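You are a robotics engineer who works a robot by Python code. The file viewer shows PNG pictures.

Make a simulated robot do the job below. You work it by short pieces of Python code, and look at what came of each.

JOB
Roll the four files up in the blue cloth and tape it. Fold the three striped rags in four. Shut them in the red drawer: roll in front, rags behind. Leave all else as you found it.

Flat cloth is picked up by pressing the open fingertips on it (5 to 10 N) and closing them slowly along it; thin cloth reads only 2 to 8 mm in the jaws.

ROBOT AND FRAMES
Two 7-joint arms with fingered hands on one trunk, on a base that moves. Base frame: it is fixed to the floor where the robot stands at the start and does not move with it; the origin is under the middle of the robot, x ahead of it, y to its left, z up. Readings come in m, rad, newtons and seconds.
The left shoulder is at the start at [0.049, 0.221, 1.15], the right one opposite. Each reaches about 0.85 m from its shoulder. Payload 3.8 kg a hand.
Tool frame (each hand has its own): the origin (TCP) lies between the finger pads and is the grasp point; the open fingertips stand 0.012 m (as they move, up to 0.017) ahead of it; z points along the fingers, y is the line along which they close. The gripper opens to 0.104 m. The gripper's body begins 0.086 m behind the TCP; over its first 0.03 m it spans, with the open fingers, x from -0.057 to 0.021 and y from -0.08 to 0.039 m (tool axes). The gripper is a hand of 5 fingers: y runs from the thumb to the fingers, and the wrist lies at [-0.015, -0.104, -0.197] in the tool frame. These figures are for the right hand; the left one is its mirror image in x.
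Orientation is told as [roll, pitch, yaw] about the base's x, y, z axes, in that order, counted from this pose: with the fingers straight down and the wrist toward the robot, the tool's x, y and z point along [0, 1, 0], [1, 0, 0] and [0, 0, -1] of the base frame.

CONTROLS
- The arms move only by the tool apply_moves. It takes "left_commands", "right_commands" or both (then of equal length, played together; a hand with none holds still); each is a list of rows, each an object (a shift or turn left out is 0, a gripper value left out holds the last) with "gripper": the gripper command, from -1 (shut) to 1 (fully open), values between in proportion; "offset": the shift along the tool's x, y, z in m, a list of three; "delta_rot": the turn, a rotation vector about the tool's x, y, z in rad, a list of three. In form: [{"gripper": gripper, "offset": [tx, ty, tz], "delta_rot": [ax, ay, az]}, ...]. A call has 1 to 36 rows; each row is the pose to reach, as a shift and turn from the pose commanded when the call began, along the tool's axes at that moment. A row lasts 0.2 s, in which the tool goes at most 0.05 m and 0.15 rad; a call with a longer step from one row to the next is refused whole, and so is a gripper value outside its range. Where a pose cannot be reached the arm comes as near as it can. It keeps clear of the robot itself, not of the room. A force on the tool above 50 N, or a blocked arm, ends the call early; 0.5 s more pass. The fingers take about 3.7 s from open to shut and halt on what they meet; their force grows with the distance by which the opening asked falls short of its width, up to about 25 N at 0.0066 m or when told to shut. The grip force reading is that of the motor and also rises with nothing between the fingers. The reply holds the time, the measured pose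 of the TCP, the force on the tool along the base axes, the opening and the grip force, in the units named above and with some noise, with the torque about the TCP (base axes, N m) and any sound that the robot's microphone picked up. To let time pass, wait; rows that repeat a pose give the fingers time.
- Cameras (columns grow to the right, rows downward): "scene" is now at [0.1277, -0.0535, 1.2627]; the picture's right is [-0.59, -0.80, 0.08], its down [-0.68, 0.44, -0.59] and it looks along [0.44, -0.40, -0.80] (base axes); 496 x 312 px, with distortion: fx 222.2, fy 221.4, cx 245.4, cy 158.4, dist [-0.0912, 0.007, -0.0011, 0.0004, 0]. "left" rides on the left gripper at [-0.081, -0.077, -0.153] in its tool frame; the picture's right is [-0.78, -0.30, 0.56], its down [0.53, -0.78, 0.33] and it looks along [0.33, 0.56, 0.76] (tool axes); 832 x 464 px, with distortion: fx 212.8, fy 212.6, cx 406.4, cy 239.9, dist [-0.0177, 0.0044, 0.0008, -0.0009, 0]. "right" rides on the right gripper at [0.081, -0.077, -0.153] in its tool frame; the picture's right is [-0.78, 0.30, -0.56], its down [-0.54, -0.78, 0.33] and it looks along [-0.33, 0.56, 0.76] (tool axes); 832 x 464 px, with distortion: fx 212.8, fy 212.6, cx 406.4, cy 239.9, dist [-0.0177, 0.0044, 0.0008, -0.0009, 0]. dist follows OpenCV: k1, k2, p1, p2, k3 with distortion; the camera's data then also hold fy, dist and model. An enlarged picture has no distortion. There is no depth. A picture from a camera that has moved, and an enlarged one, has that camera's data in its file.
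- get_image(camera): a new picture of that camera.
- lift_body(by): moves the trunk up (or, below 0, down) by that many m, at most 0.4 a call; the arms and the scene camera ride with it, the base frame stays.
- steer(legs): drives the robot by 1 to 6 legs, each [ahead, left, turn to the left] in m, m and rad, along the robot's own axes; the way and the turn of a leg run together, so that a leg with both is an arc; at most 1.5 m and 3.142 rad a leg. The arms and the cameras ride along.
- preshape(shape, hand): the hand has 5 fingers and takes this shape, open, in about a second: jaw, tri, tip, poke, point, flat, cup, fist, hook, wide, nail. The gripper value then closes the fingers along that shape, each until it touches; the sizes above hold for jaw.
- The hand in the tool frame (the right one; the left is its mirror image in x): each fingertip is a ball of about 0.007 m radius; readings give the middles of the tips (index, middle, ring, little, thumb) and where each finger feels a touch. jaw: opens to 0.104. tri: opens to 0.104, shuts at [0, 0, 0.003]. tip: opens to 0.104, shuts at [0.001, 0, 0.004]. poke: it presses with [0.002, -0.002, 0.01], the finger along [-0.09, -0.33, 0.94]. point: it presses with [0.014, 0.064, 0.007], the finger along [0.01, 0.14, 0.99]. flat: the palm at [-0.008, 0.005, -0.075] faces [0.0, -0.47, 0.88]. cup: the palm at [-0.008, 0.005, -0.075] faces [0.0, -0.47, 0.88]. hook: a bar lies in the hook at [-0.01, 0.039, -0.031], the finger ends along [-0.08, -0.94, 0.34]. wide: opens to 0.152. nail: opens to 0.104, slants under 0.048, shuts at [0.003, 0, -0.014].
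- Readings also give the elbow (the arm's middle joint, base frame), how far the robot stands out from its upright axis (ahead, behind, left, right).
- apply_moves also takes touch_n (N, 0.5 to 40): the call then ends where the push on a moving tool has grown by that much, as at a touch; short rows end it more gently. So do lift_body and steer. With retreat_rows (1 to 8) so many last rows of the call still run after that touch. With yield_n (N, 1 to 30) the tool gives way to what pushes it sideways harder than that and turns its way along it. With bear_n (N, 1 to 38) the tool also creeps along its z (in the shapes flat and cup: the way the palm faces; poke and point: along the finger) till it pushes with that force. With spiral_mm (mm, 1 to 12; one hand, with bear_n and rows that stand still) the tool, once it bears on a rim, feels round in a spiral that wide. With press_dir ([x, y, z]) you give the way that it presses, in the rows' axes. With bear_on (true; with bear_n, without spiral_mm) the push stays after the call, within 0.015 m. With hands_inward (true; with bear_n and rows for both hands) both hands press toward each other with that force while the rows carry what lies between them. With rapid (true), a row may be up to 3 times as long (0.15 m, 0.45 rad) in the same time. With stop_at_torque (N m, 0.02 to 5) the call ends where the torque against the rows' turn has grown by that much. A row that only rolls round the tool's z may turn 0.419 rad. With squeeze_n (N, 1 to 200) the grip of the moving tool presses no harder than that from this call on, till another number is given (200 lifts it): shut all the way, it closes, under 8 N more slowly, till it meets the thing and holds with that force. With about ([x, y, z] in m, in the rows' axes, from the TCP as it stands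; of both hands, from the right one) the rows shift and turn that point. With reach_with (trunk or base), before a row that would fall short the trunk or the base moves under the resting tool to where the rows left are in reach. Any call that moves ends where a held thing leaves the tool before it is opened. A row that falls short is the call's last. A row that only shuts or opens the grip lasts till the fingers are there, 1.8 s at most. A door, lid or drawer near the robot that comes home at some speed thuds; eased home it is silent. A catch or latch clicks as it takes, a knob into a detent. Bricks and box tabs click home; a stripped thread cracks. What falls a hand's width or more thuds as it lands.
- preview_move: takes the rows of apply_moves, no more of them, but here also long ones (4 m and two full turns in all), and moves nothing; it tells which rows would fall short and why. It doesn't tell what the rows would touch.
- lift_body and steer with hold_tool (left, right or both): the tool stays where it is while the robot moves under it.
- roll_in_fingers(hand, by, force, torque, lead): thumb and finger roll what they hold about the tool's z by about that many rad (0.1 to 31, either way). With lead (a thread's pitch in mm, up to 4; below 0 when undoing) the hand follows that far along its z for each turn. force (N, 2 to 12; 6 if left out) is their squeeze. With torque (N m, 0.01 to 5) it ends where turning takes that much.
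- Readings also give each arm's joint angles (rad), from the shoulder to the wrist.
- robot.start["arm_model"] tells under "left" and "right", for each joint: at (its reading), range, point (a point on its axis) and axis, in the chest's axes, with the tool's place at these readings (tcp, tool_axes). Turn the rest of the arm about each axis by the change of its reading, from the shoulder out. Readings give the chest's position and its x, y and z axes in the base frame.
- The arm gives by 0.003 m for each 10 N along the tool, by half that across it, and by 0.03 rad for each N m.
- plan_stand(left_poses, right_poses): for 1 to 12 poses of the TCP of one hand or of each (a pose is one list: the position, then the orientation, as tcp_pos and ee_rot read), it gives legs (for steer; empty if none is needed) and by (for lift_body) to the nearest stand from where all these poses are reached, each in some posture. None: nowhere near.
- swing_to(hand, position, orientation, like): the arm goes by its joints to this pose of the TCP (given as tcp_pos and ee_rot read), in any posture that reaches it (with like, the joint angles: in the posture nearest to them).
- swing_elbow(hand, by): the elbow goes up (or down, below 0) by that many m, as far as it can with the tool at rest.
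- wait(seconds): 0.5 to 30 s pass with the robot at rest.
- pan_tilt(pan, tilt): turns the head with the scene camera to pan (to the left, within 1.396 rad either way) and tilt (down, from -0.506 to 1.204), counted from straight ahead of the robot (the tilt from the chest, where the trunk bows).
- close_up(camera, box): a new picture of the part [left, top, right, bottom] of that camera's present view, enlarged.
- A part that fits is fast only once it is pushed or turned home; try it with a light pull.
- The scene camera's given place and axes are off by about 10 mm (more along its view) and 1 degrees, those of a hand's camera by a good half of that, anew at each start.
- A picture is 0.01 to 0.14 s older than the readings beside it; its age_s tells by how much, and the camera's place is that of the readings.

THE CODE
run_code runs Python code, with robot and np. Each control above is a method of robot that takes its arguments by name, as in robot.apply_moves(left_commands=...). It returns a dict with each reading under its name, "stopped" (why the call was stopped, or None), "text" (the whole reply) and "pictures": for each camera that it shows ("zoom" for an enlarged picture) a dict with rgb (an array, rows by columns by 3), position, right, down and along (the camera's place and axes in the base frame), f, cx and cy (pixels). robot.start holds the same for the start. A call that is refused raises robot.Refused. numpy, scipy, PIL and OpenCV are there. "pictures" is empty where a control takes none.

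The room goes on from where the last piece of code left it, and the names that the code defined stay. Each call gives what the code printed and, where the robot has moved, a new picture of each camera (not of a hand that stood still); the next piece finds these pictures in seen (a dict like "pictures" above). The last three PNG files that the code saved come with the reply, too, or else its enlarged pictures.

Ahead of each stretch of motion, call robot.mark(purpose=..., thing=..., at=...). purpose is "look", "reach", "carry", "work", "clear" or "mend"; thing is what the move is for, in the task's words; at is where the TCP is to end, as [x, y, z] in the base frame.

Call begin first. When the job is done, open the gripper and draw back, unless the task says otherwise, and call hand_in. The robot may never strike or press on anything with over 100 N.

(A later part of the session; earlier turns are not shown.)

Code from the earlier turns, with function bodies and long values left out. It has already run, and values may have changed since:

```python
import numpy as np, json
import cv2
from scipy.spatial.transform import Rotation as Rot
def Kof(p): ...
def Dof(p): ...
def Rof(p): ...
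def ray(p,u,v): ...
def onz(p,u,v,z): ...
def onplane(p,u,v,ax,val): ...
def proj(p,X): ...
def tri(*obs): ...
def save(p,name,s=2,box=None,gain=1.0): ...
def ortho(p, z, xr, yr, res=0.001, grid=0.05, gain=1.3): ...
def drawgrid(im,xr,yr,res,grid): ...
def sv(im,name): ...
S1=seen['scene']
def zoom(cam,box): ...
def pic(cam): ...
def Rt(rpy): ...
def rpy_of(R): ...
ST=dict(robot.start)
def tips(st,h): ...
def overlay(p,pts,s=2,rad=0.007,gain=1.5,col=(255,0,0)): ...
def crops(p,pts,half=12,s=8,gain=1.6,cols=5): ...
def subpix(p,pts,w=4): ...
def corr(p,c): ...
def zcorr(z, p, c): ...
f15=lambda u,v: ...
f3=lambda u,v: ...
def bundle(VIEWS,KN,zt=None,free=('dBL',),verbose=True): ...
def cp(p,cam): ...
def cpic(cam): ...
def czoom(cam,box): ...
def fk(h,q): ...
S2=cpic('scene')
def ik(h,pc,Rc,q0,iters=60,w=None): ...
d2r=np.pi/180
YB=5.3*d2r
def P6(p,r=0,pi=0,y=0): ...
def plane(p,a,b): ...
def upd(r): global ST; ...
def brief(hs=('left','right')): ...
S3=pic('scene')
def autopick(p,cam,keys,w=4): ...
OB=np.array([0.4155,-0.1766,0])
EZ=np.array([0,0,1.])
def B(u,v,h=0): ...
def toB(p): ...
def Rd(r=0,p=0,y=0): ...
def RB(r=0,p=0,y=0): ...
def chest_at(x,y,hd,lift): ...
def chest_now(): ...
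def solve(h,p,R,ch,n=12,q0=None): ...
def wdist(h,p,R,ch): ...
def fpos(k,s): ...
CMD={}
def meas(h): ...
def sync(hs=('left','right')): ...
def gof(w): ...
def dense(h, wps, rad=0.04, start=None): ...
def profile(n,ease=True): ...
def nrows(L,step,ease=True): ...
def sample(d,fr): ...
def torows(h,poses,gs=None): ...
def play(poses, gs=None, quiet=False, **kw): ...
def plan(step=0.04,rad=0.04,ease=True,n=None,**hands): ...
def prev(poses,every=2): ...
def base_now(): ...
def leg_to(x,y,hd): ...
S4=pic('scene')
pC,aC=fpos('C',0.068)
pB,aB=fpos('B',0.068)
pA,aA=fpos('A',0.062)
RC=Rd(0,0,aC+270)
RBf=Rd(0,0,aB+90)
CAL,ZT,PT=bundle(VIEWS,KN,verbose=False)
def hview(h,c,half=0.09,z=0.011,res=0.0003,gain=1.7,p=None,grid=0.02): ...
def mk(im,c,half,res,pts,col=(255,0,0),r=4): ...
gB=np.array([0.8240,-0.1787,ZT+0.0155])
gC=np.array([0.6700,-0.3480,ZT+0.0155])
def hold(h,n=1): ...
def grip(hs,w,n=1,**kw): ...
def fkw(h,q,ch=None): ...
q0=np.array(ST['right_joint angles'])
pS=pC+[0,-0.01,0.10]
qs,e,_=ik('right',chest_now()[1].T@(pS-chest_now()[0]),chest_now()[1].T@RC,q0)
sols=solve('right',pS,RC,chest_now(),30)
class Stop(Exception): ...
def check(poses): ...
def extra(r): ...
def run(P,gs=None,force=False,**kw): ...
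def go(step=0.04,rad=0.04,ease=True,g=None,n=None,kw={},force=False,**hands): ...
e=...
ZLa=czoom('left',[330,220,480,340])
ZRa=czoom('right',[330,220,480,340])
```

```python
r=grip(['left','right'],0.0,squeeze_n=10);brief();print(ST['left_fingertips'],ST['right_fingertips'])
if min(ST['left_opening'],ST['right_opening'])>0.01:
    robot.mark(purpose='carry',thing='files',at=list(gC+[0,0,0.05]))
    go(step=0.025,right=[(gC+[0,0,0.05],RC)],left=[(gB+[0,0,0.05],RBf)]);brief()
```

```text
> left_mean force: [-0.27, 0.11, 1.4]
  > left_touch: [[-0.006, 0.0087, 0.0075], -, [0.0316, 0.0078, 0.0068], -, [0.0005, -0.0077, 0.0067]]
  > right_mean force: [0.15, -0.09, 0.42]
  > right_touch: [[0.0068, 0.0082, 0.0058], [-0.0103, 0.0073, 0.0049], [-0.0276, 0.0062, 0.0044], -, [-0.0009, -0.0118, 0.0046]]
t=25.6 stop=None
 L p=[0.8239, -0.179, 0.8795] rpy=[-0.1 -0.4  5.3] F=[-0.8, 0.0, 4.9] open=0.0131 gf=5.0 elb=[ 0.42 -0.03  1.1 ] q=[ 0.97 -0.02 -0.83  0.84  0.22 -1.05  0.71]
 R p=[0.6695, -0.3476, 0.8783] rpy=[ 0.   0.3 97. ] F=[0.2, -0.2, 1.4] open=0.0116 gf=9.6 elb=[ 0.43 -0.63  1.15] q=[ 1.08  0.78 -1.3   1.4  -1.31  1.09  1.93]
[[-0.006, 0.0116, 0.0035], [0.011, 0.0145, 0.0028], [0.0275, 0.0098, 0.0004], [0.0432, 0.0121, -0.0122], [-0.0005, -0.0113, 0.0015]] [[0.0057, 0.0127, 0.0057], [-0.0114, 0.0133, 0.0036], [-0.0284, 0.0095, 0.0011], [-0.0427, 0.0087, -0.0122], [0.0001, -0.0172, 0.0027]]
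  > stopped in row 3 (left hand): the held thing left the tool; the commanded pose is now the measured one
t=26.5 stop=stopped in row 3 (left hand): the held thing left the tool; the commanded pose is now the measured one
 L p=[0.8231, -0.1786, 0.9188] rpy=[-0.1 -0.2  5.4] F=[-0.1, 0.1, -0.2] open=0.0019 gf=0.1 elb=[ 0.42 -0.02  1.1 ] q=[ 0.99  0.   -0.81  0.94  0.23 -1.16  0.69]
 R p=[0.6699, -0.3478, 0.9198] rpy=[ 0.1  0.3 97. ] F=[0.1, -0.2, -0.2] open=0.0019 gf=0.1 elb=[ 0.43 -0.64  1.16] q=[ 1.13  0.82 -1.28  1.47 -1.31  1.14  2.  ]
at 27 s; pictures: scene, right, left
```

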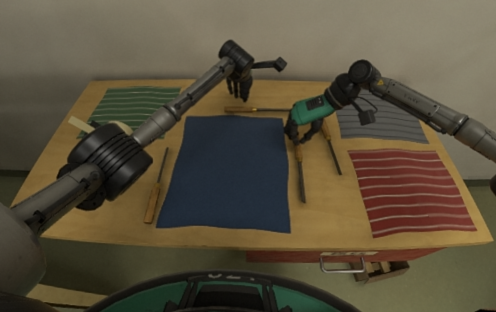

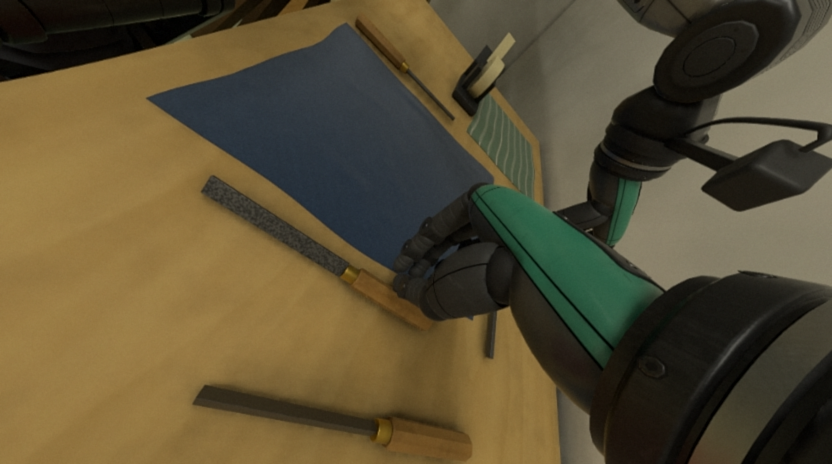

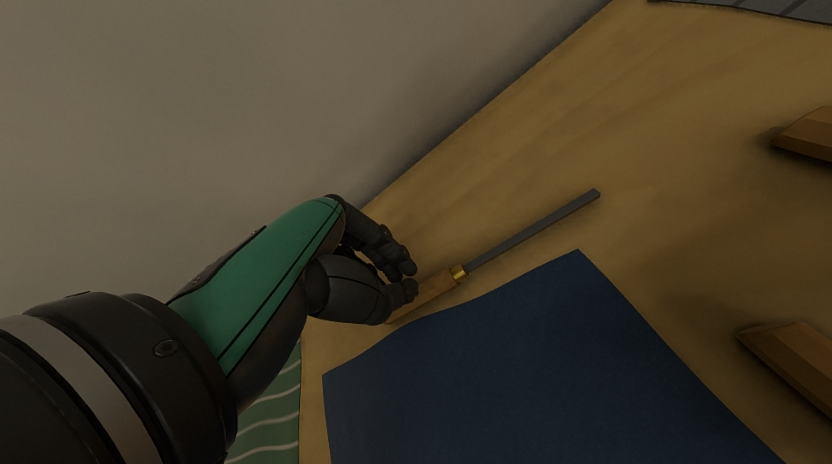

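```python
ZT=0.858
ims=[]
for h,c,k in(('left',pB,'B'),('right',pC,'C')):
    im=hview(h,c,z=0.0095); mk(im,c,0.09,0.0003,[fpos(k,s)[0] for s in(0,0.03,0.068,0.095,0.12,0.15)]); ims.append(im)
sv(np.hstack(ims),'a.png')
sv(ortho(cpic('right'),ZT+0.0095,(0.47,0.87),(-0.52,-0.27),res=0.0005,grid=0.02,gain=1.7),'b.png')
```

```text
at 27 s; pictures: a.png, b.png
```

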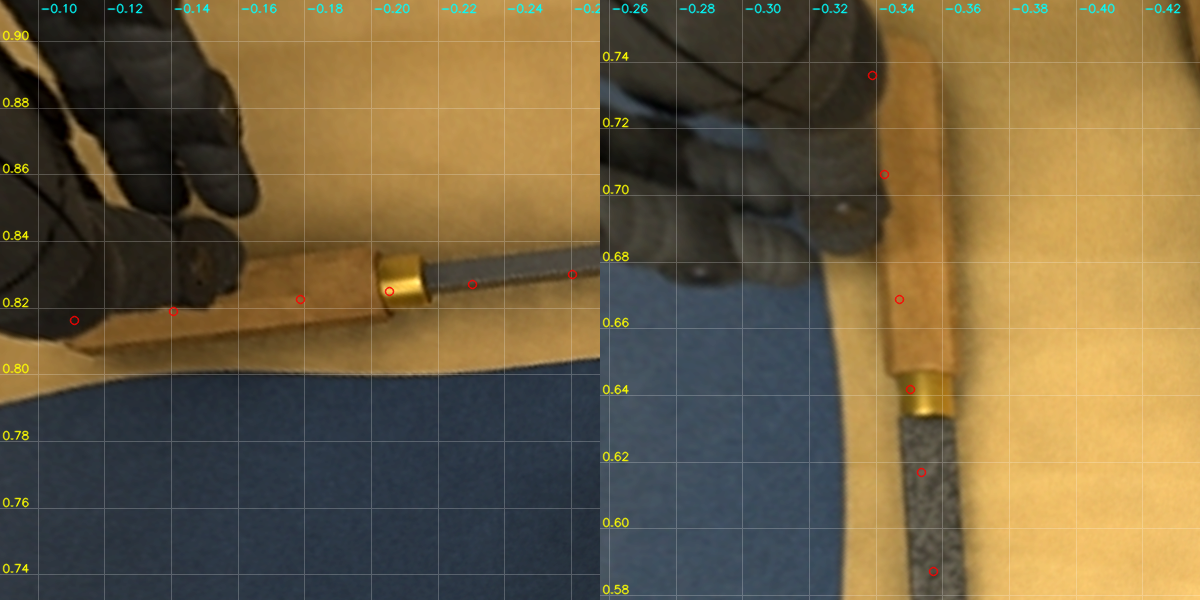

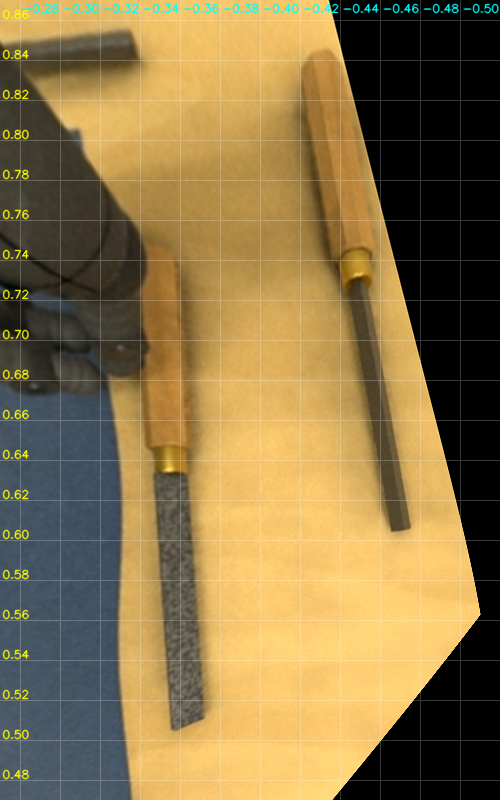

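```python
gB=np.array([0.8252,-0.1787,0.865]);gC=np.array([0.672,-0.3522,0.865]);RC=Rd(0,0,93.9);RBf=Rd(0,0,5.8)
robot.mark(purpose='mend',thing='files (grip slipped)',at=[0.672,-0.352,0.871])
go(n=7,right=[(np.r_[gC[:2],0.897],RC)],left=[(np.r_[gB[:2],0.897],RBf)],g={'left':0.04,'right':0.04});brief()
go(n=2,right=[(np.r_[gC[:2],0.88],RC)],left=[(np.r_[gB[:2],0.88],RBf)],ease=False)
r=go(step=0.003,right=[(gC,RC)],left=[(gB,RBf)],ease=False,kw=dict(touch_n=1.5));brief()
```

```text
t=28.4 stop=None
 L p=[0.8252, -0.1788, 0.8964] rpy=[ 0.  -0.2  5.9] F=[-0.1, 0.1, -0.2] open=0.0371 gf=0.1 elb=[ 0.42 -0.03  1.1 ] q=[ 0.98 -0.02 -0.82  0.87  0.22 -1.1   0.7 ]
 R p=[0.6717, -0.352, 0.897] rpy=[ 0.2  0.3 94. ] F=[0.2, 0.1, 0.0] open=0.0381 gf=0.0 elb=[ 0.43 -0.64  1.15] q=[ 1.09  0.82 -1.29  1.45 -1.32  1.09  2.01]
  > stopped in row 5 (right hand): the force on the tool changed by as much as was asked; the commanded pose now lies on the row's line, as far along as the tool got
t=30.8 stop=stopped in row 5 (right hand): the force on the tool changed by as much as was asked; the commanded pose now lies on the row's line, as far along as the tool got
 L p=[0.826, -0.179, 0.8723] rpy=[ 0.  -0.2  5.9] F=[0.0, 0.1, -0.1] open=0.0371 gf=0.0 elb=[ 0.43 -0.03  1.1 ] q=[ 1.   -0.02 -0.89  0.79  0.26 -1.03  0.74]
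 R p=[0.6723, -0.3521, 0.8721] rpy=[ 0.2  0.2 94.1] F=[0.1, 0.1, 0.1] open=0.0391 gf=0.1 elb=[ 0.43 -0.63  1.14] q=[ 1.06  0.8  -1.3   1.4  -1.32  1.06  1.96]
at 31 s; pictures: scene, right, left
```

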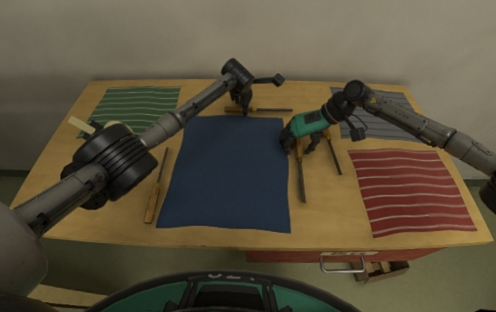

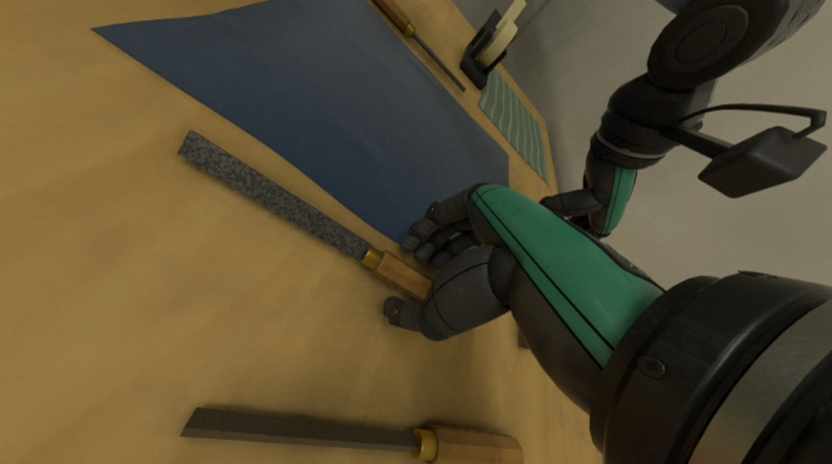

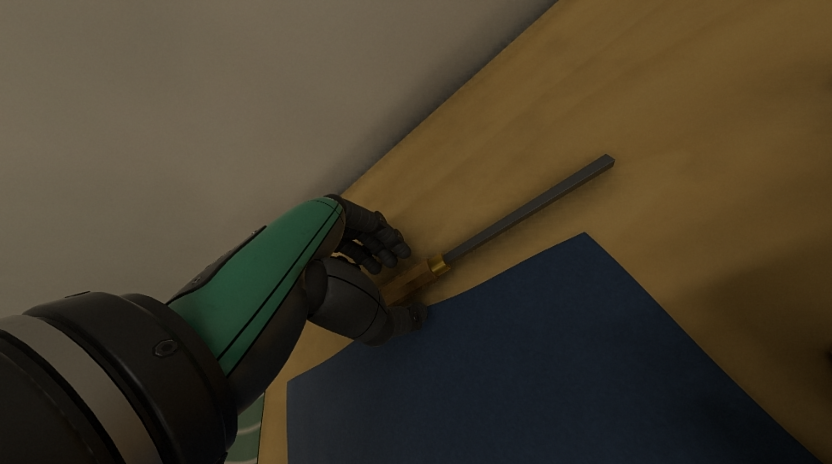

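```python
r=go(step=0.002,left=[(gB,RBf)],ease=False,kw=dict(touch_n=1.5));brief();print(ST['left_fingertips'],ST['right_fingertips'])
ZLa=czoom('left',[330,220,480,340]);ZRa=czoom('right',[330,220,480,340])
sv(np.vstack([np.clip(ZLa['rgb']*2.0,0,255).astype(np.uint8),np.clip(ZRa['rgb']*1.7,0,255).astype(np.uint8)]),'a.png')
```

```text
> stopped in row 4 (left hand): the force on the tool changed by as much as was asked; the commanded pose now lies on the row's line, as far along as the tool got
t=32.0 stop=stopped in row 4 (left hand): the force on the tool changed by as much as was asked; the commanded pose now lies on the row's line, as far along as the tool got
 L p=[0.8253, -0.1786, 0.8691] rpy=[ 0.  -0.1  5.8] F=[-0.3, 0.0, 1.0] open=0.0376 gf=0.1 elb=[ 0.42 -0.03  1.1 ] q=[ 1.   -0.03 -0.89  0.78  0.26 -1.02  0.74]
 R p=[0.6722, -0.3521, 0.8724] rpy=[ 0.2  0.3 94.1] F=[0.1, 0.0, 0.4] open=0.0384 gf=0.0 elb=[ 0.43 -0.63  1.15] q=[ 1.06  0.8  -1.3   1.4  -1.32  1.06  1.96]
[[-0.0066, 0.027, 0.0054], [0.0101, 0.027, 0.0044], [0.028, 0.0268, -0.0001], [0.0417, 0.0304, -0.0119], [-0.0004, -0.0276, 0.0031]] [[0.0062, 0.0272, 0.0037], [-0.0114, 0.0275, 0.0037], [-0.0268, 0.0271, 0.0002], [-0.0417, 0.0289, -0.0124], [0.0005, -0.0277, 0.0026]]
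at 32 s; pictures: scene, left, a.png
```

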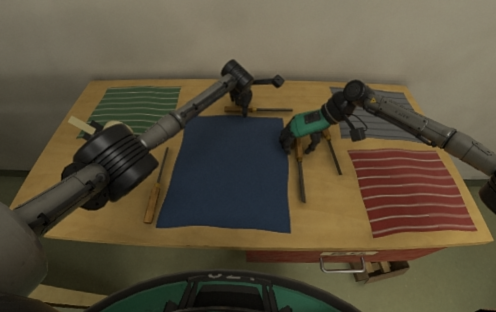

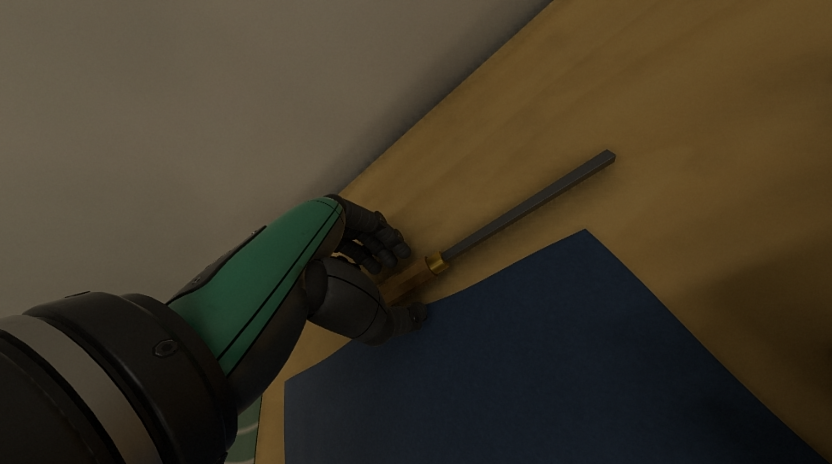

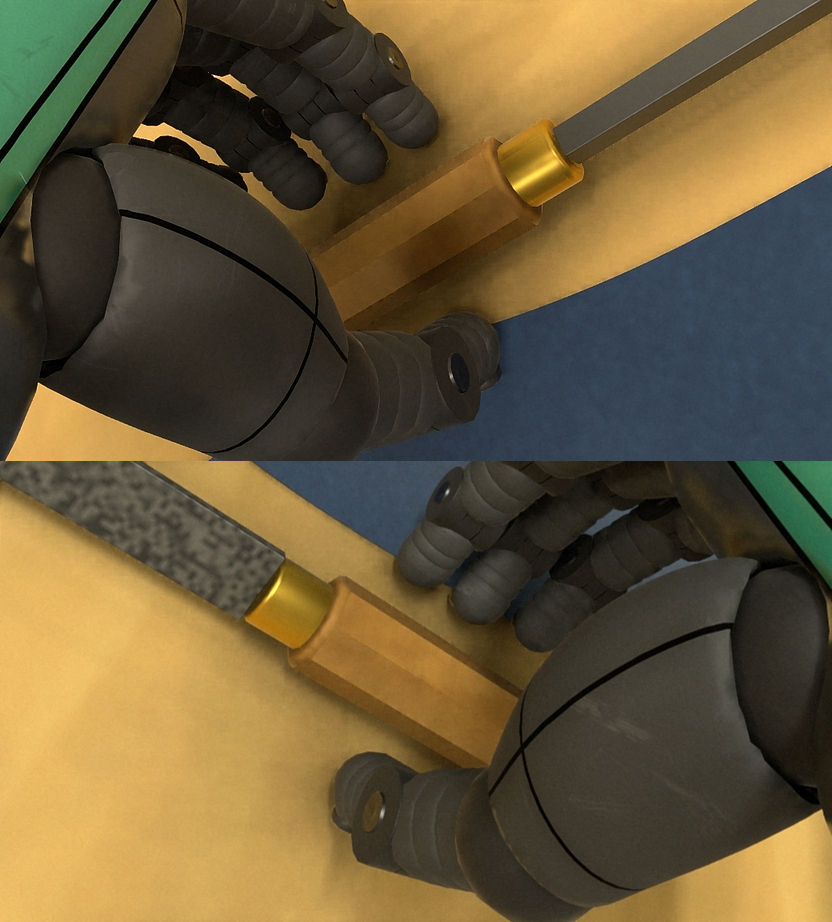

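```python
robot.mark(purpose='reach',thing='files',at=[0.672,-0.352,0.872])
CMD_l=CMD['left'][0].copy()
r=run({'left':[(CMD_l+[0,0,0.0007],RBf)]*5,'right':[CMD['right']]*5},{'left':[-1]*5,'right':[-1]*5},squeeze_n=12);brief();print(ST['left_fingertips'],ST['right_fingertips'])
```

```text
> left_mean force: [-0.03, 0.12, 0.08]
  > left_touch: [[-0.006, 0.0075, 0.0046], [0.0115, 0.0045, 0.003], [0.028, 0.0027, -0.0003], -, [-0.0014, -0.0139, 0.0025]]
  > right_mean force: [0.17, -0.29, 0.54]
  > right_touch: [[0.0066, 0.0095, 0.0051], [-0.0106, 0.0085, 0.0043], [-0.0268, 0.0071, 0.0003], -, [0.0001, -0.011, 0.0029]]
t=34.1 stop=None
 L p=[0.8254, -0.1788, 0.8699] rpy=[ 0.  -0.2  5.9] F=[0.1, 0.1, 0.1] open=0.0112 gf=12.2 elb=[ 0.42 -0.03  1.1 ] q=[ 1.   -0.03 -0.89  0.79  0.25 -1.02  0.74]
 R p=[0.6724, -0.3521, 0.8721] rpy=[ 0.2  0.3 94. ] F=[0.3, -0.2, 0.2] open=0.0138 gf=12.2 elb=[ 0.43 -0.63  1.15] q=[ 1.06  0.8  -1.3   1.4  -1.32  1.06  1.96]
[[-0.0057, 0.011, 0.0044], [0.0107, 0.0109, 0.0031], [0.0279, 0.008, 0.0], [0.0426, 0.0073, -0.0131], [-0.0012, -0.0188, 0.0029]] [[0.0063, 0.0136, 0.0041], [-0.0115, 0.0133, 0.0043], [-0.028, 0.0126, 0.0018], [-0.0424, 0.0084, -0.0125], [0.0011, -0.0152, 0.0028]]
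at 34 s; pictures: scene, right, left
```

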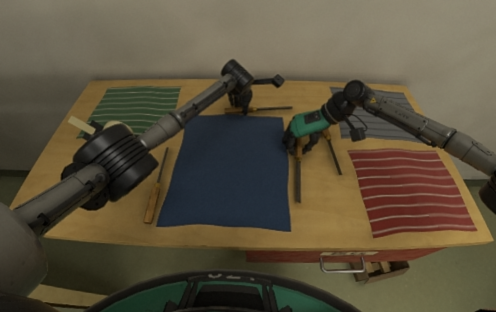

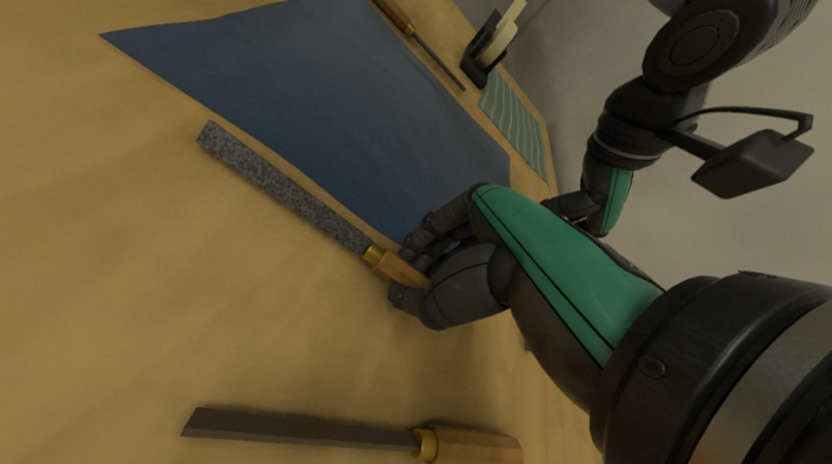

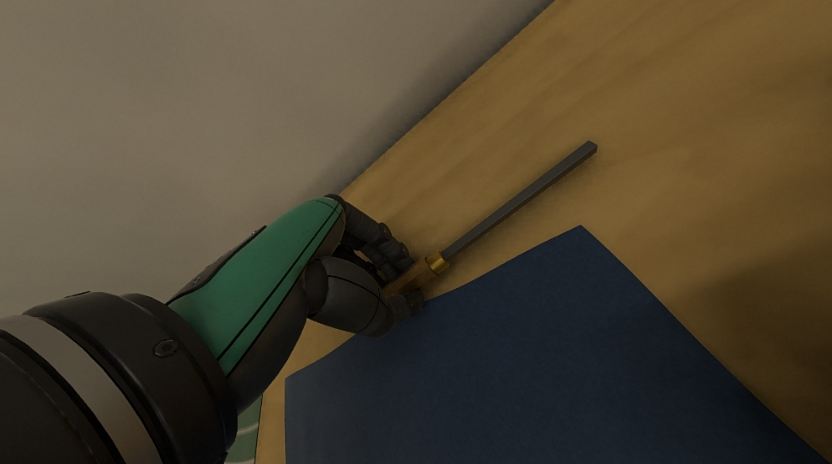

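```python
robot.mark(purpose='carry',thing='files',at=[0.672,-0.352,0.925])
go(step=0.02,right=[(CMD['right'][0]+[0,0,0.05],None)],left=[(CMD['left'][0]+[0,0,0.05],None)]);brief()
def intool(p,h):
    tp,tR=meas(h);q=dict(p);q['position']=tR.T@(np.array(p['position'])-tp);q['right'],q['down'],q['along']=(tR.T@Rof(p)).T;return q
def toolview(h,zt=0.002,xr=(-0.18,0.18),yr=(-0.05,0.05),res=0.0003,gain=1.8,p=None):
    # picture: up = tool y, left = tool x
    q=intool(p or cpic(h),h);M=np.array([[0,1,0],[1,0,0],[0,0,-1.]])
    q2=dict(q);q2['position']=M@q['position'];q2['right'],q2['down'],q2['along']=(M@Rof(q)).T
    return ortho(q2,-zt,yr,xr,res=res,grid=0.02,gain=gain)
sv(np.vstack([toolview('left',0.0015),toolview('right',0.002)]),'a.png')
```

```text
> left_touch: [[-0.0057, 0.0067, 0.005], [0.0116, 0.0047, 0.0023], [0.0262, 0.0046, 0.0004], -, [-0.0007, -0.0135, 0.0037]]
  > right_touch: [[0.0072, 0.0086, 0.0042], [-0.0111, 0.0077, 0.004], [-0.027, 0.007, 0.0004], -, [-0.001, -0.0116, 0.0024]]
t=35.3 stop=None
 L p=[0.825, -0.1786, 0.9199] rpy=[ 0.  -0.2  5.9] F=[0.0, 0.0, -0.7] open=0.0111 gf=11.2 elb=[ 0.43 -0.02  1.11] q=[ 1.02  0.01 -0.86  0.93  0.27 -1.16  0.73]
 R p=[0.6728, -0.3518, 0.9226] rpy=[ 0.2  0.3 94. ] F=[0.2, -0.1, -0.9] open=0.0131 gf=12.0 elb=[ 0.43 -0.64  1.16] q=[ 1.13  0.84 -1.27  1.48 -1.32  1.12  2.05]
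at 35 s; pictures: scene, right, left, a.png
```

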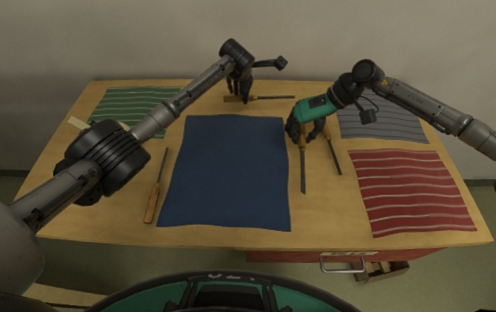

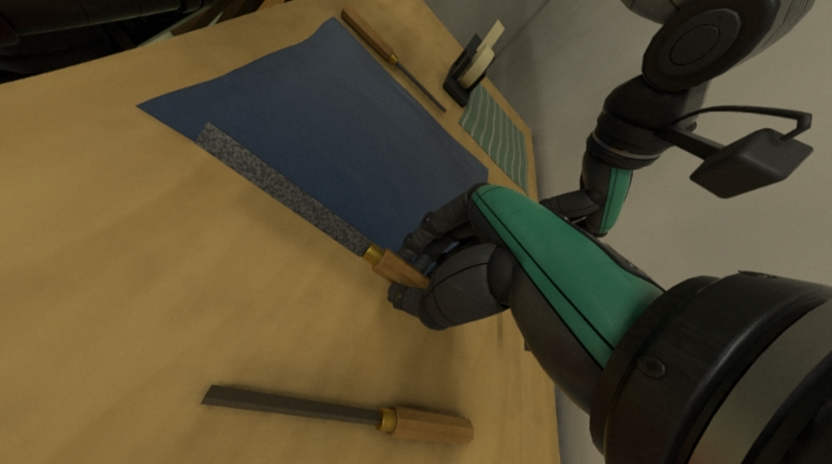

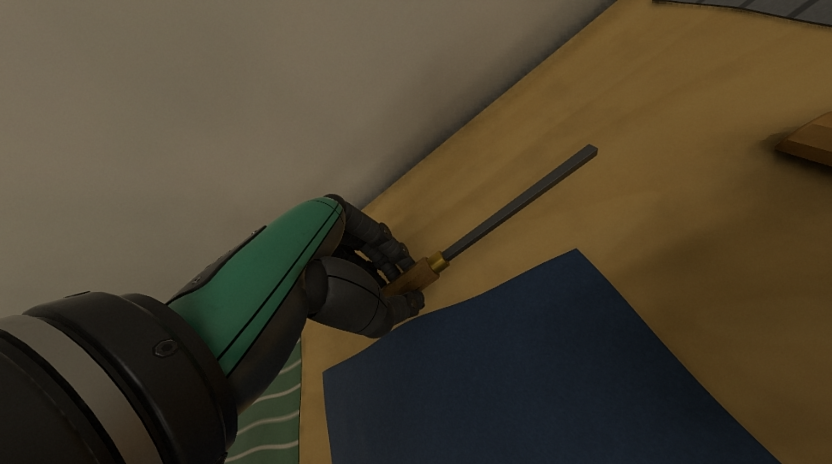

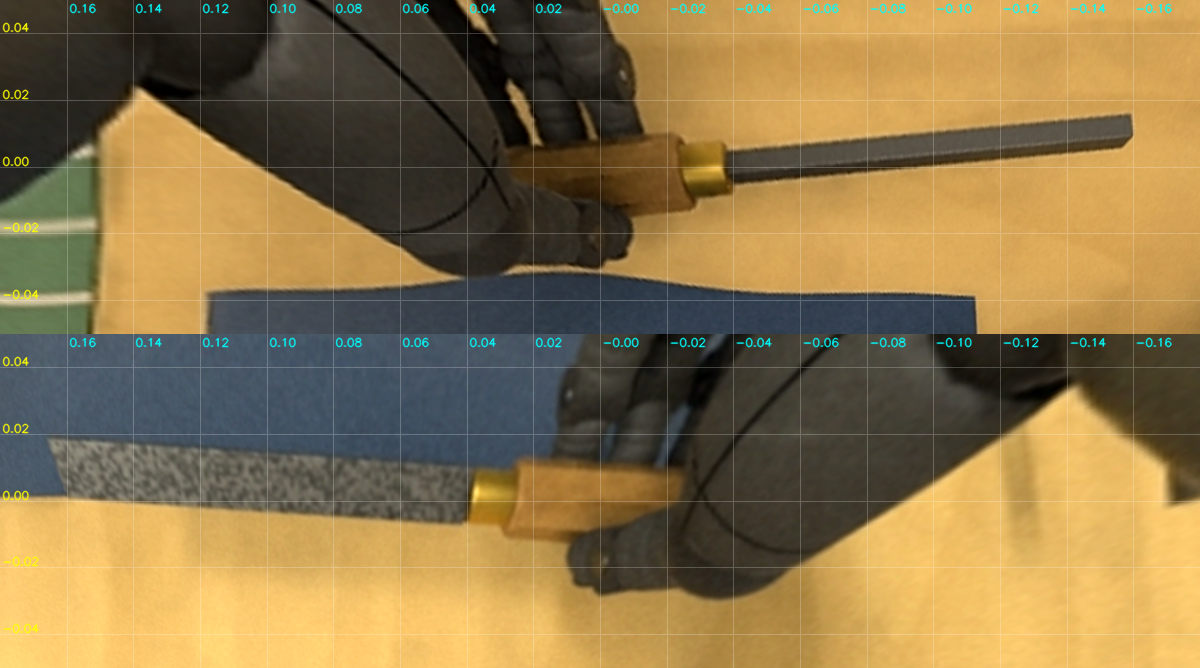

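```python
def inB(p):
    Rz=Rot.from_euler('z',-YB).as_matrix();q=dict(p);q['position']=Rz@(np.array(p['position'])-OB)-EZ*ZT;q['right'],q['down'],q['along']=(Rz@Rof(p)).T;return q
def bview(p,h,ur,vr,res=0.0006,grid=0.02,gain=1.5): return ortho(inB(p),h,ur,vr,res=res,grid=grid,gain=gain)
def zoom_on(cam,pts,pad=8):
    p=cpic(cam);uv=proj(p,pts);H,W=p['rgb'].shape[:2]
    box=[max(0,uv[:,0].min()-pad),max(0,uv[:,1].min()-pad),min(W,uv[:,0].max()+pad),min(H,uv[:,1].max()+pad)]
    return czoom(cam,box)
def sview(h,ur,vr,cam='scene',**k):
    z=zoom_on(cam,[B(u,v,h) for u in ur for v in vr]);global ZLAST;ZLAST=z;return bview(z,h,ur,vr,**k)
sv(sview(0.002,(-0.06,0.44),(-0.32,0.24)),'a.png')
def place_pose(u,v,h,cen,ang):
    # cen: file centre in the tool (x,y); ang: tool yaw in the bench frame
    R=RB(0,0,ang);return B(u,v,h)-R@np.array([cen[0],cen[1],0]),R
pl,Rl=place_pose(0.108,-0.002,0.03,(0.048,0.002),3.7)
P=plan(step=0.035,right=[(pl+[0.05,-0.05,0.045],Rd(0,0,35)),(pl+[0,0,0.025],Rl),(pl,Rl)],rad=0.03);print(check(P),len(P['right']))
```

```text
PREVIEW 16 rows: ['right hand would fall short: row 10, 11, 12, 13, 14, 15, 16 (row 10: joint 5, 7 at its end (1 is at the shoulder); short by 0.008 m and 0.052 rad; another posture of the arm reaches the last pose; with reach_with the robot looks for a place from which the rows are in reach)']
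False 16
at 35 s; pictures: scene, a.png
```

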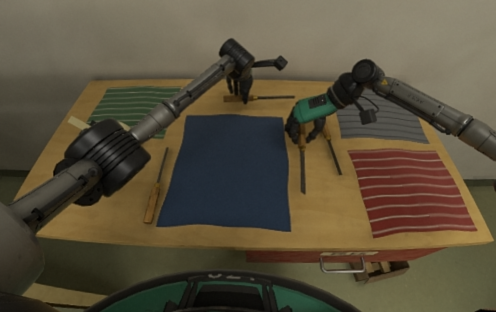

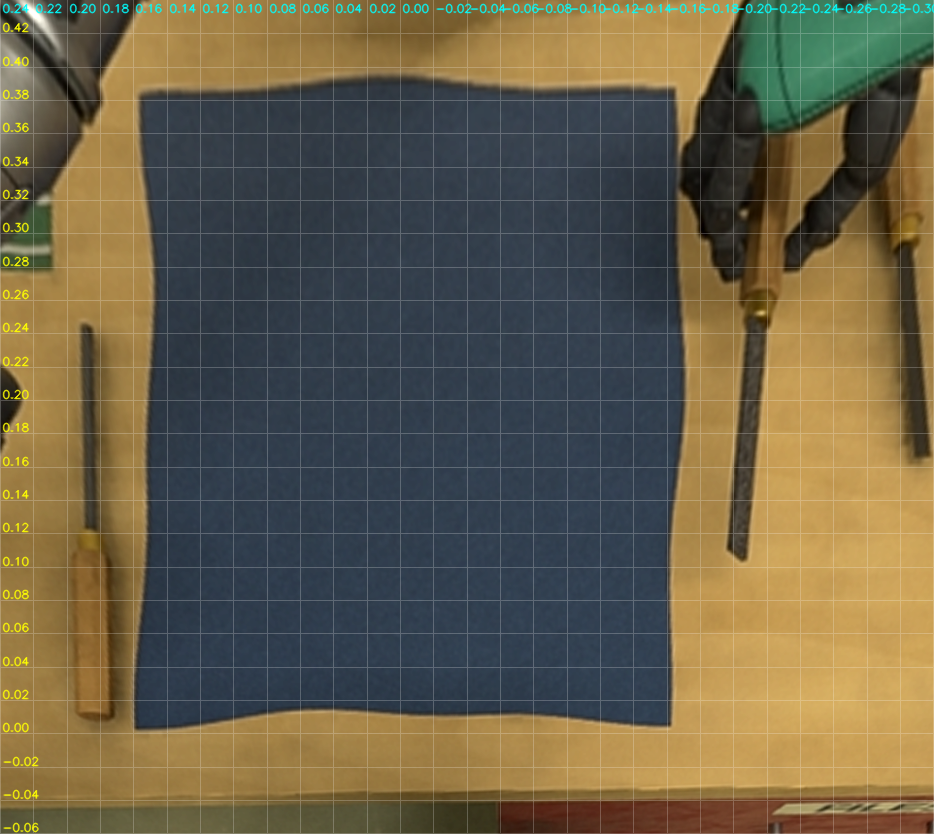

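```python
q0=np.array(ST['right_joint angles'])
pl,Rl=place_pose(0.113,-0.004,0.08,(0.048,0.002),3.7)
sols=solve('right',pl,Rl,chest_now(),40)
pts_t=np.array([[0,0,0.011],[0.163,0.01,0.002],[-0.07,0,0.01],[0.081,-0.077,-0.153]])
for m,q,el in sols[:16]:
    T=[fkw('right',q0+(q-q0)*t) for t in np.linspace(0,1,21)]
    X=np.array([p+pts_t@R.T for p,R,_ in T]);line=np.linspace(T[0][0],T[-1][0],21)
    print(round(m,2),q.round(2),el.round(2),'hmin',(X[:,:,2].min(0)-ZT).round(3),'dev',np.linalg.norm(X[:,0]-line,axis=1).max().round(3),'mid',T[10][0].round(2),np.round(rpy_of(T[10][1])/d2r))
```

```text
0.28 [ 1.95  0.31 -2.24  2.23  0.8  -1.18  2.12] [ 0.5  -0.51  1.33] hmin [0.054 0.063 0.055 0.218] dev 0.286 mid [ 0.59 -0.05  1.09] [ 27. -38.  56.]
0.28 [ 1.52  0.53 -1.9   2.23  0.62 -1.45  1.81] [ 0.49 -0.56  1.22] hmin [0.054 0.063 0.055 0.218] dev 0.251 mid [ 0.66 -0.09  1.08] [ 21. -44.  47.]
0.28 [ 1.27  0.58 -1.68  2.23  0.51 -1.56  1.64] [ 0.47 -0.57  1.17] hmin [0.054 0.063 0.055 0.218] dev 0.241 mid [ 0.68 -0.11  1.08] [ 18. -47.  45.]
0.28 [ 0.91  0.57 -1.37  2.23  0.33 -1.67  1.39] [ 0.43 -0.58  1.09] hmin [0.054 0.063 0.055 0.212] dev 0.233 mid [ 0.7  -0.13  1.07] [ 11. -52.  44.]
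0.28 [ 0.69  0.51 -1.19  2.23  0.2  -1.72  1.22] [ 0.4  -0.56  1.05] hmin [0.054 0.063 0.055 0.204] dev 0.231 mid [ 0.7  -0.13  1.07] [  6. -54.  46.]
0.28 [ 0.11  0.11 -0.74  2.23 -0.28 -1.69  0.6 ] [ 0.26 -0.47  0.97] hmin [0.054 0.054 0.055 0.174] dev 0.254 mid [ 0.68 -0.1   1.07] [-20. -61.  64.]
0.28 [ 0.13  0.13 -0.75  2.23 -0.26 -1.7   0.62] [ 0.26 -0.48  0.97] hmin [0.054 0.055 0.055 0.175] dev 0.253 mid [ 0.69 -0.1   1.07] [-19. -61.  63.]
0.28 [ 0.16  0.16 -0.77  2.23 -0.23 -1.71  0.66] [ 0.27 -0.48  0.97] hmin [0.054 0.056 0.055 0.177] dev 0.25 mid [ 0.69 -0.1   1.07] [-17. -60.  62.]
0.28 [ 0.14  0.14 -0.76  2.23 -0.25 -1.7   0.63] [ 0.27 -0.48  0.97] hmin [0.054 0.055 0.055 0.176] dev 0.252 mid [ 0.69 -0.1   1.07] [-18. -61.  63.]
0.28 [ 0.6   0.48 -1.11  2.23  0.14 -1.73  1.14] [ 0.38 -0.56  1.03] hmin [0.054 0.063 0.055 0.201] dev 0.232 mid [ 0.7  -0.13  1.07] [  3. -55.  47.]
0.27 [ 0.52  0.44 -1.05  2.23  0.08 -1.74  1.07] [ 0.37 -0.55  1.02] hmin [0.054 0.063 0.055 0.197] dev 0.233 mid [ 0.7  -0.13  1.07] [  0. -56.  49.]
0.27 [ 0.46  0.4  -1.    2.23  0.03 -1.74  1.  ] [ 0.35 -0.54  1.01] hmin [0.054 0.062 0.055 0.194] dev 0.234 mid [ 0.7  -0.13  1.07] [ -2. -57.  50.]
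0.27 [ 0.43  0.38 -0.97  2.23  0.01 -1.74  0.97] [ 0.34 -0.54  1.  ] hmin [0.054 0.061 0.055 0.193] dev 0.235 mid [ 0.7  -0.12  1.07] [ -3. -57.  51.]
0.22 [ 1.24  0.58 -1.66  2.23 -2.64  1.57 -1.52] [ 0.47 -0.58  1.16] hmin [ 0.036 -0.012  0.031  0.183] dev 0.055 mid [ 0.64 -0.26  0.91] [   1.   46. -123.]
0.2 [ 1.19  0.58 -1.62  2.23 -2.67  1.58 -1.55] [ 0.47 -0.58  1.15] hmin [ 0.034 -0.014  0.029  0.181] dev 0.055 mid [ 0.64 -0.26  0.91] [   0.   46. -123.]
0.18 [ 1.15  0.59 -1.58  2.23 -2.68  1.6  -1.58] [ 0.46 -0.58  1.14] hmin [ 0.033 -0.015  0.028  0.179] dev 0.055 mid [ 0.63 -0.26  0.91] [   0.   46. -123.]
at 35 s; pictures: none, as the robot has not moved
```

```python
pl,Rl=place_pose(0.132,-0.004,0.028,(-0.044,0.0007),-4.9)
robot.mark(purpose='carry',thing='files',at=list(pl-[0,0,0.014]))
go(step=0.035,left=[(np.array([0.76,-0.115,0.935]),Rl),(pl+[0.02,0.005,0.04],Rl),(pl,Rl)],rad=0.035);brief(['left'])
r=go(step=0.003,left=[(pl-[0,0,0.02],Rl)],ease=False,kw=dict(touch_n=1.5));brief(['left'])
```

```text
> left_touch: [[-0.0071, 0.0071, 0.0056], [0.011, 0.005, 0.0027], [0.0265, 0.0039, -0.0002], -, [-0.0004, -0.0143, 0.0025]]
  > right_touch: [[0.0069, 0.0089, 0.0042], [-0.0109, 0.0079, 0.0034], [-0.0268, 0.0072, -0.0001], -, [-0.0001, -0.0115, 0.0029]]
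t=38.2 stop=None
 L p=[0.5455, -0.1245, 0.8843] rpy=[-0.2 -0.3  0.7] F=[0.2, 0.1, -0.8] open=0.0111 gf=12.3 elb=[0.25 0.15 1.03] q=[ 0.34  0.69 -0.9   2.23  0.13 -1.43  0.99]
  > left_touch: [[-0.0066, 0.0063, 0.0038], [0.0119, 0.0054, 0.0027], [0.0276, 0.0045, 0.0006], -, [-0.0009, -0.014, 0.0024]]
  > right_touch: [[0.0063, 0.009, 0.0058], [-0.011, 0.0073, 0.0034], [-0.0266, 0.0073, -0.001], -, [-0.0002, -0.0112, 0.0025]]
  > stopped in row 7 (left hand): the force on the tool changed by as much as was asked; the commanded pose now lies on the row's line, as far along as the tool got
t=40.0 stop=stopped in row 7 (left hand): the force on the tool changed by as much as was asked; the commanded pose now lies on the row's line, as far along as the tool got
 L p=[0.5467, -0.125, 0.8719] rpy=[-0.3 -0.3  0.7] F=[0.1, 0.0, -0.6] open=0.0114 gf=12.3 elb=[0.24 0.15 1.03] q=[ 0.33  0.69 -0.9   2.2   0.11 -1.4   0.99]
at 40 s; pictures: scene, left
```

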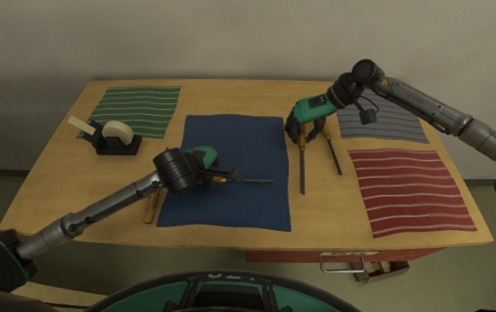

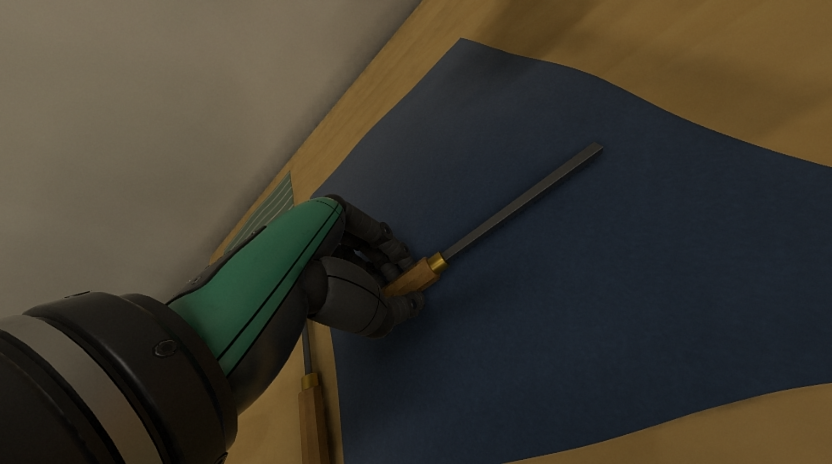

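```python
Rn=cpic('right');Zp=czoom('right',[230,0,430,70]);save(Zp,'a.png',1.5,gain=2)
S3c=cp(S3,'scene');S4c=cp(S4,'scene');S1c=cp(S1,'scene')
a=cv2.resize(np.clip(S3c['rgb'][150:312,0:220]*2.0,0,255).astype(np.uint8),None,fx=3,fy=3,interpolation=cv2.INTER_CUBIC)
b=cv2.resize(np.clip(S4c['rgb'][150:312,0:220]*2.0,0,255).astype(np.uint8),None,fx=3,fy=3,interpolation=cv2.INTER_CUBIC)
sv(np.hstack([a,b]),'b.png')
sv(cv2.resize(np.clip(S1c['rgb'][60:312,0:260]*2.0,0,255).astype(np.uint8),None,fx=3,fy=3,interpolation=cv2.INTER_CUBIC),'c.png')
```

```text
at 40 s; pictures: a.png, b.png, c.png
```

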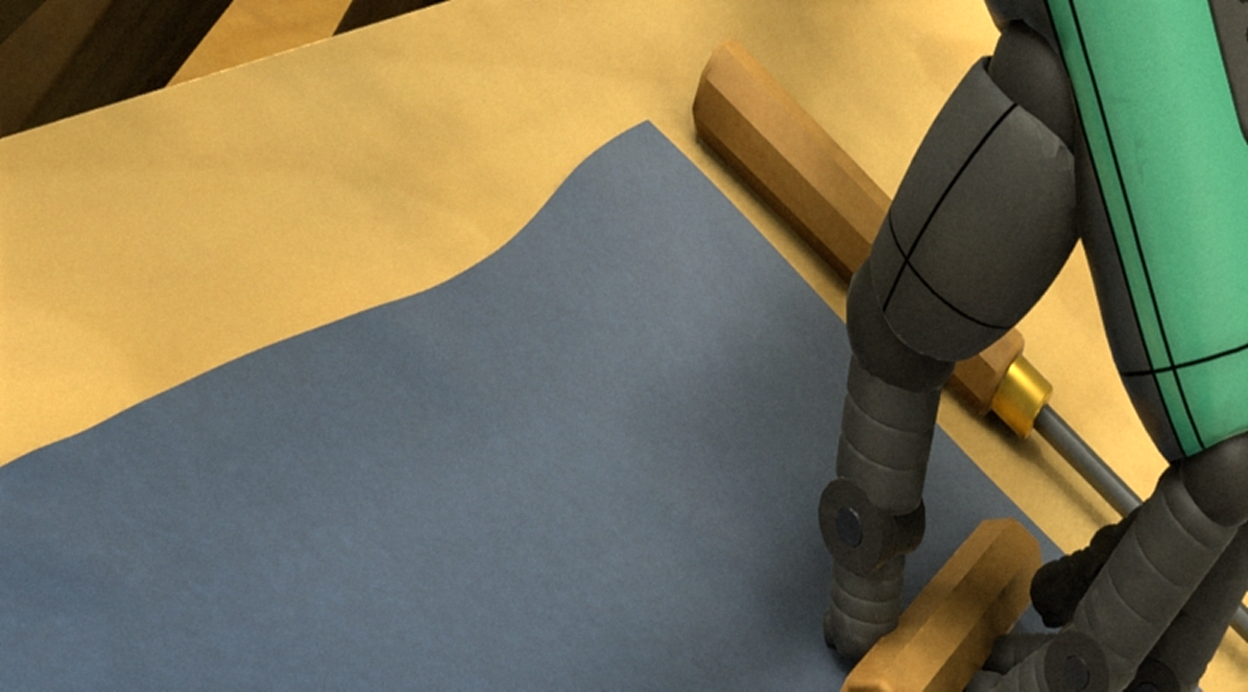

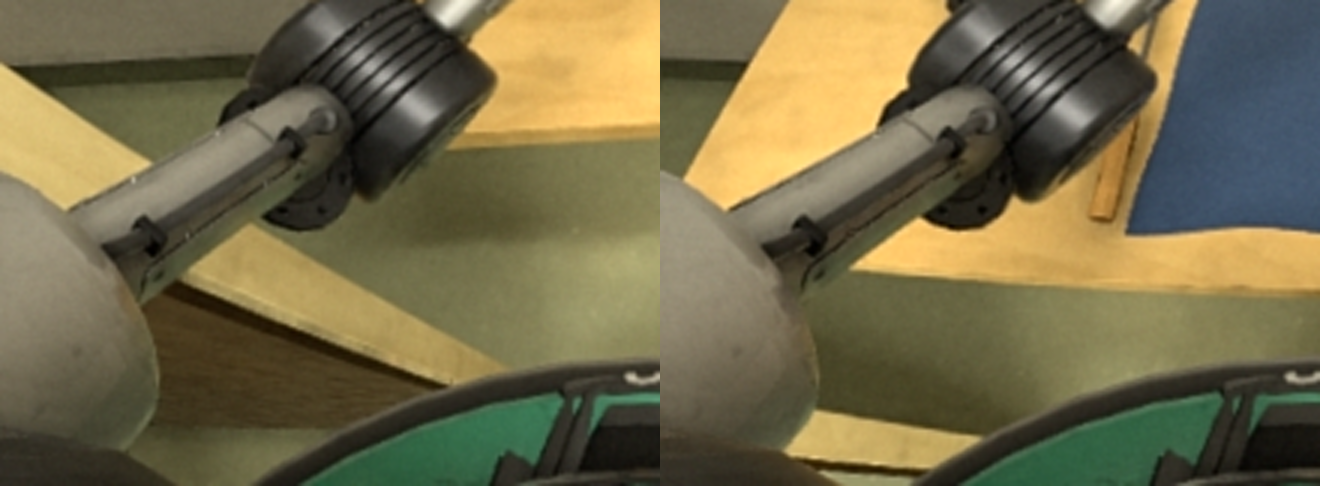

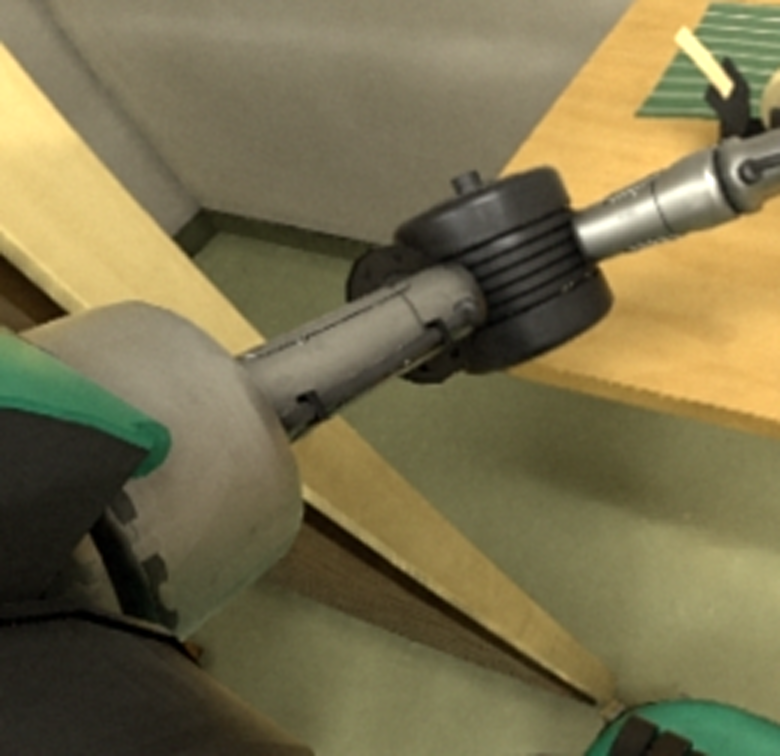

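```python
t3=lambda u,v,ox=0,oy=150:((u+.5)/3-.5+ox,(v+.5)/3-.5+oy)
PL=[plane(S3c,t3(0,62),t3(508,365)),plane(S4c,t3(820-660,410),t3(978-660,435)),plane(S1c,t3(0,42,0,60),t3(600,660,0,60)),plane(S2,(245,0),(265,210))]
for z in(0,0.6,1.0,1.3):
    A=np.array([n[:2] for n,c in PL]);bb=np.array([c-n[2]*z for n,c in PL]);x=np.linalg.lstsq(A,bb,rcond=None)[0];print(z,x,A@x-bb)
```

```text
0 [0.2209 0.3241] [-0.0018  0.001  -0.0024  0.0033]
0.6 [0.2189 0.3231] [-0.001   0.0005 -0.001   0.0017]
1.0 [0.2176 0.3225] [-0.0005  0.0001 -0.0001  0.0006]
1.3 [0.2166 0.3221] [-0.0002 -0.0002  0.0006 -0.0002]
at 40 s; pictures: none, as the robot has not moved
```

```python
def postd(el):
    dx=max(0.14-el[0],0,el[0]-0.218);dy=max(0.323-el[1],0);return float(np.hypot(dx,dy))
RA=Rd(0,0,aA-90);gA=np.r_[pA[:2],0.87]
for m,q,el in sorted(solve('left',gA+[0,0,0.05],RA,chest_now(),25),key=lambda t:t[2][2]): print(round(m,2),q.round(2),el.round(2),round(postd(el),3))
robot.mark(purpose='clear',thing='files',at=list(CMD['left'][0]+[0,0,0.05]))
grip('left',0.03)
p=CMD['left'][0]
go(step=0.035,left=[(p+[0,0,0.045],None),(np.array([0.51,-0.06,0.935]),Rd(0,0,-40))],g={'left':0.04},rad=0.025);brief(['left']);print(postd(ST['left_elbow']))
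```

```text
0.02 [-0.04  0.3   0.22  2.14  1.08 -1.99 -1.24] [0.17 0.07 0.98] 0.253
0.08 [-0.05  0.37  0.2   2.14  1.13 -1.93 -1.21] [0.17 0.09 0.98] 0.235
0.3 [-0.1   0.63  0.1   2.14  1.32 -1.7  -1.13] [0.16 0.15 1.02] 0.171
0.37 [-0.11  0.7   0.08  2.14 -1.78  1.64  2.03] [0.15 0.17 1.03] 0.156
0.37 [-0.09  1.11 -0.12  2.14  1.61 -1.27 -1.08] [0.16 0.24 1.12] 0.085
0.37 [-0.03  1.25 -0.24  2.14 -1.44  1.14  2.05] [0.17 0.25 1.16] 0.07
0.37 [ 0.12  1.36 -0.44  2.14  1.78 -1.04 -1.12] [0.18 0.26 1.19] 0.061
0.37 [ 0.74  1.47 -1.11  2.14 -1.26  0.92  1.99] [0.2  0.27 1.22] 0.055
0.37 [ 0.81  1.47 -1.18  2.14 -1.25  0.91  1.98] [0.2  0.27 1.22] 0.055
0.37 [ 1.07  1.48 -1.45  2.14 -1.23  0.89  1.97] [0.2  0.27 1.23] 0.054
0.37 [ 1.11  1.48 -1.49  2.14 -1.22  0.89  1.97] [0.2  0.27 1.23] 0.054
0.37 [ 1.15  1.48 -1.53  2.14 -1.22  0.88  1.97] [0.2  0.27 1.23] 0.054
0.02 [ 2.11  1.41 -2.55  2.14  2.05 -0.77 -1.24] [0.22 0.27 1.26] 0.055
0.37 [-0.66  2.09  0.08  2.14 -0.56  0.52  1.53] [0.27 0.24 1.35] 0.098
0.02 [-0.66  2.46 -0.09  2.14 -2.84 -0.47 -2.32] [0.33 0.18 1.41] 0.182
0.02 [-0.67  2.55 -0.12  2.14  0.48  0.5   0.67] [0.34 0.16 1.42] 0.203
  > left_mean force: [0.13, 0.05, 0.14]
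  > right_mean force: [0.2, -0.06, -0.8]
  > right_touch: [[0.0068, 0.0086, 0.0051], [-0.0103, 0.0096, 0.0045], [-0.0268, 0.0081, -0.001], -, [-0.0008, -0.0113, 0.003]]
  > right_touch: [[0.0053, 0.0088, 0.0035], [-0.0095, 0.0096, 0.0047], [-0.0272, 0.008, -0.0013], -, [0.0, -0.011, 0.0032]]
t=43.7 stop=None
 L p=[0.5097, -0.0599, 0.9351] rpy=[  0.5  -0.3 -39.8] F=[0.2, 0.0, -0.1] open=0.0405 gf=0.1 elb=[0.21 0.25 1.15] q=[ 0.34  1.23 -0.69  2.36  0.94 -0.91  0.22]
0.0721
at 44 s; pictures: scene, left
```

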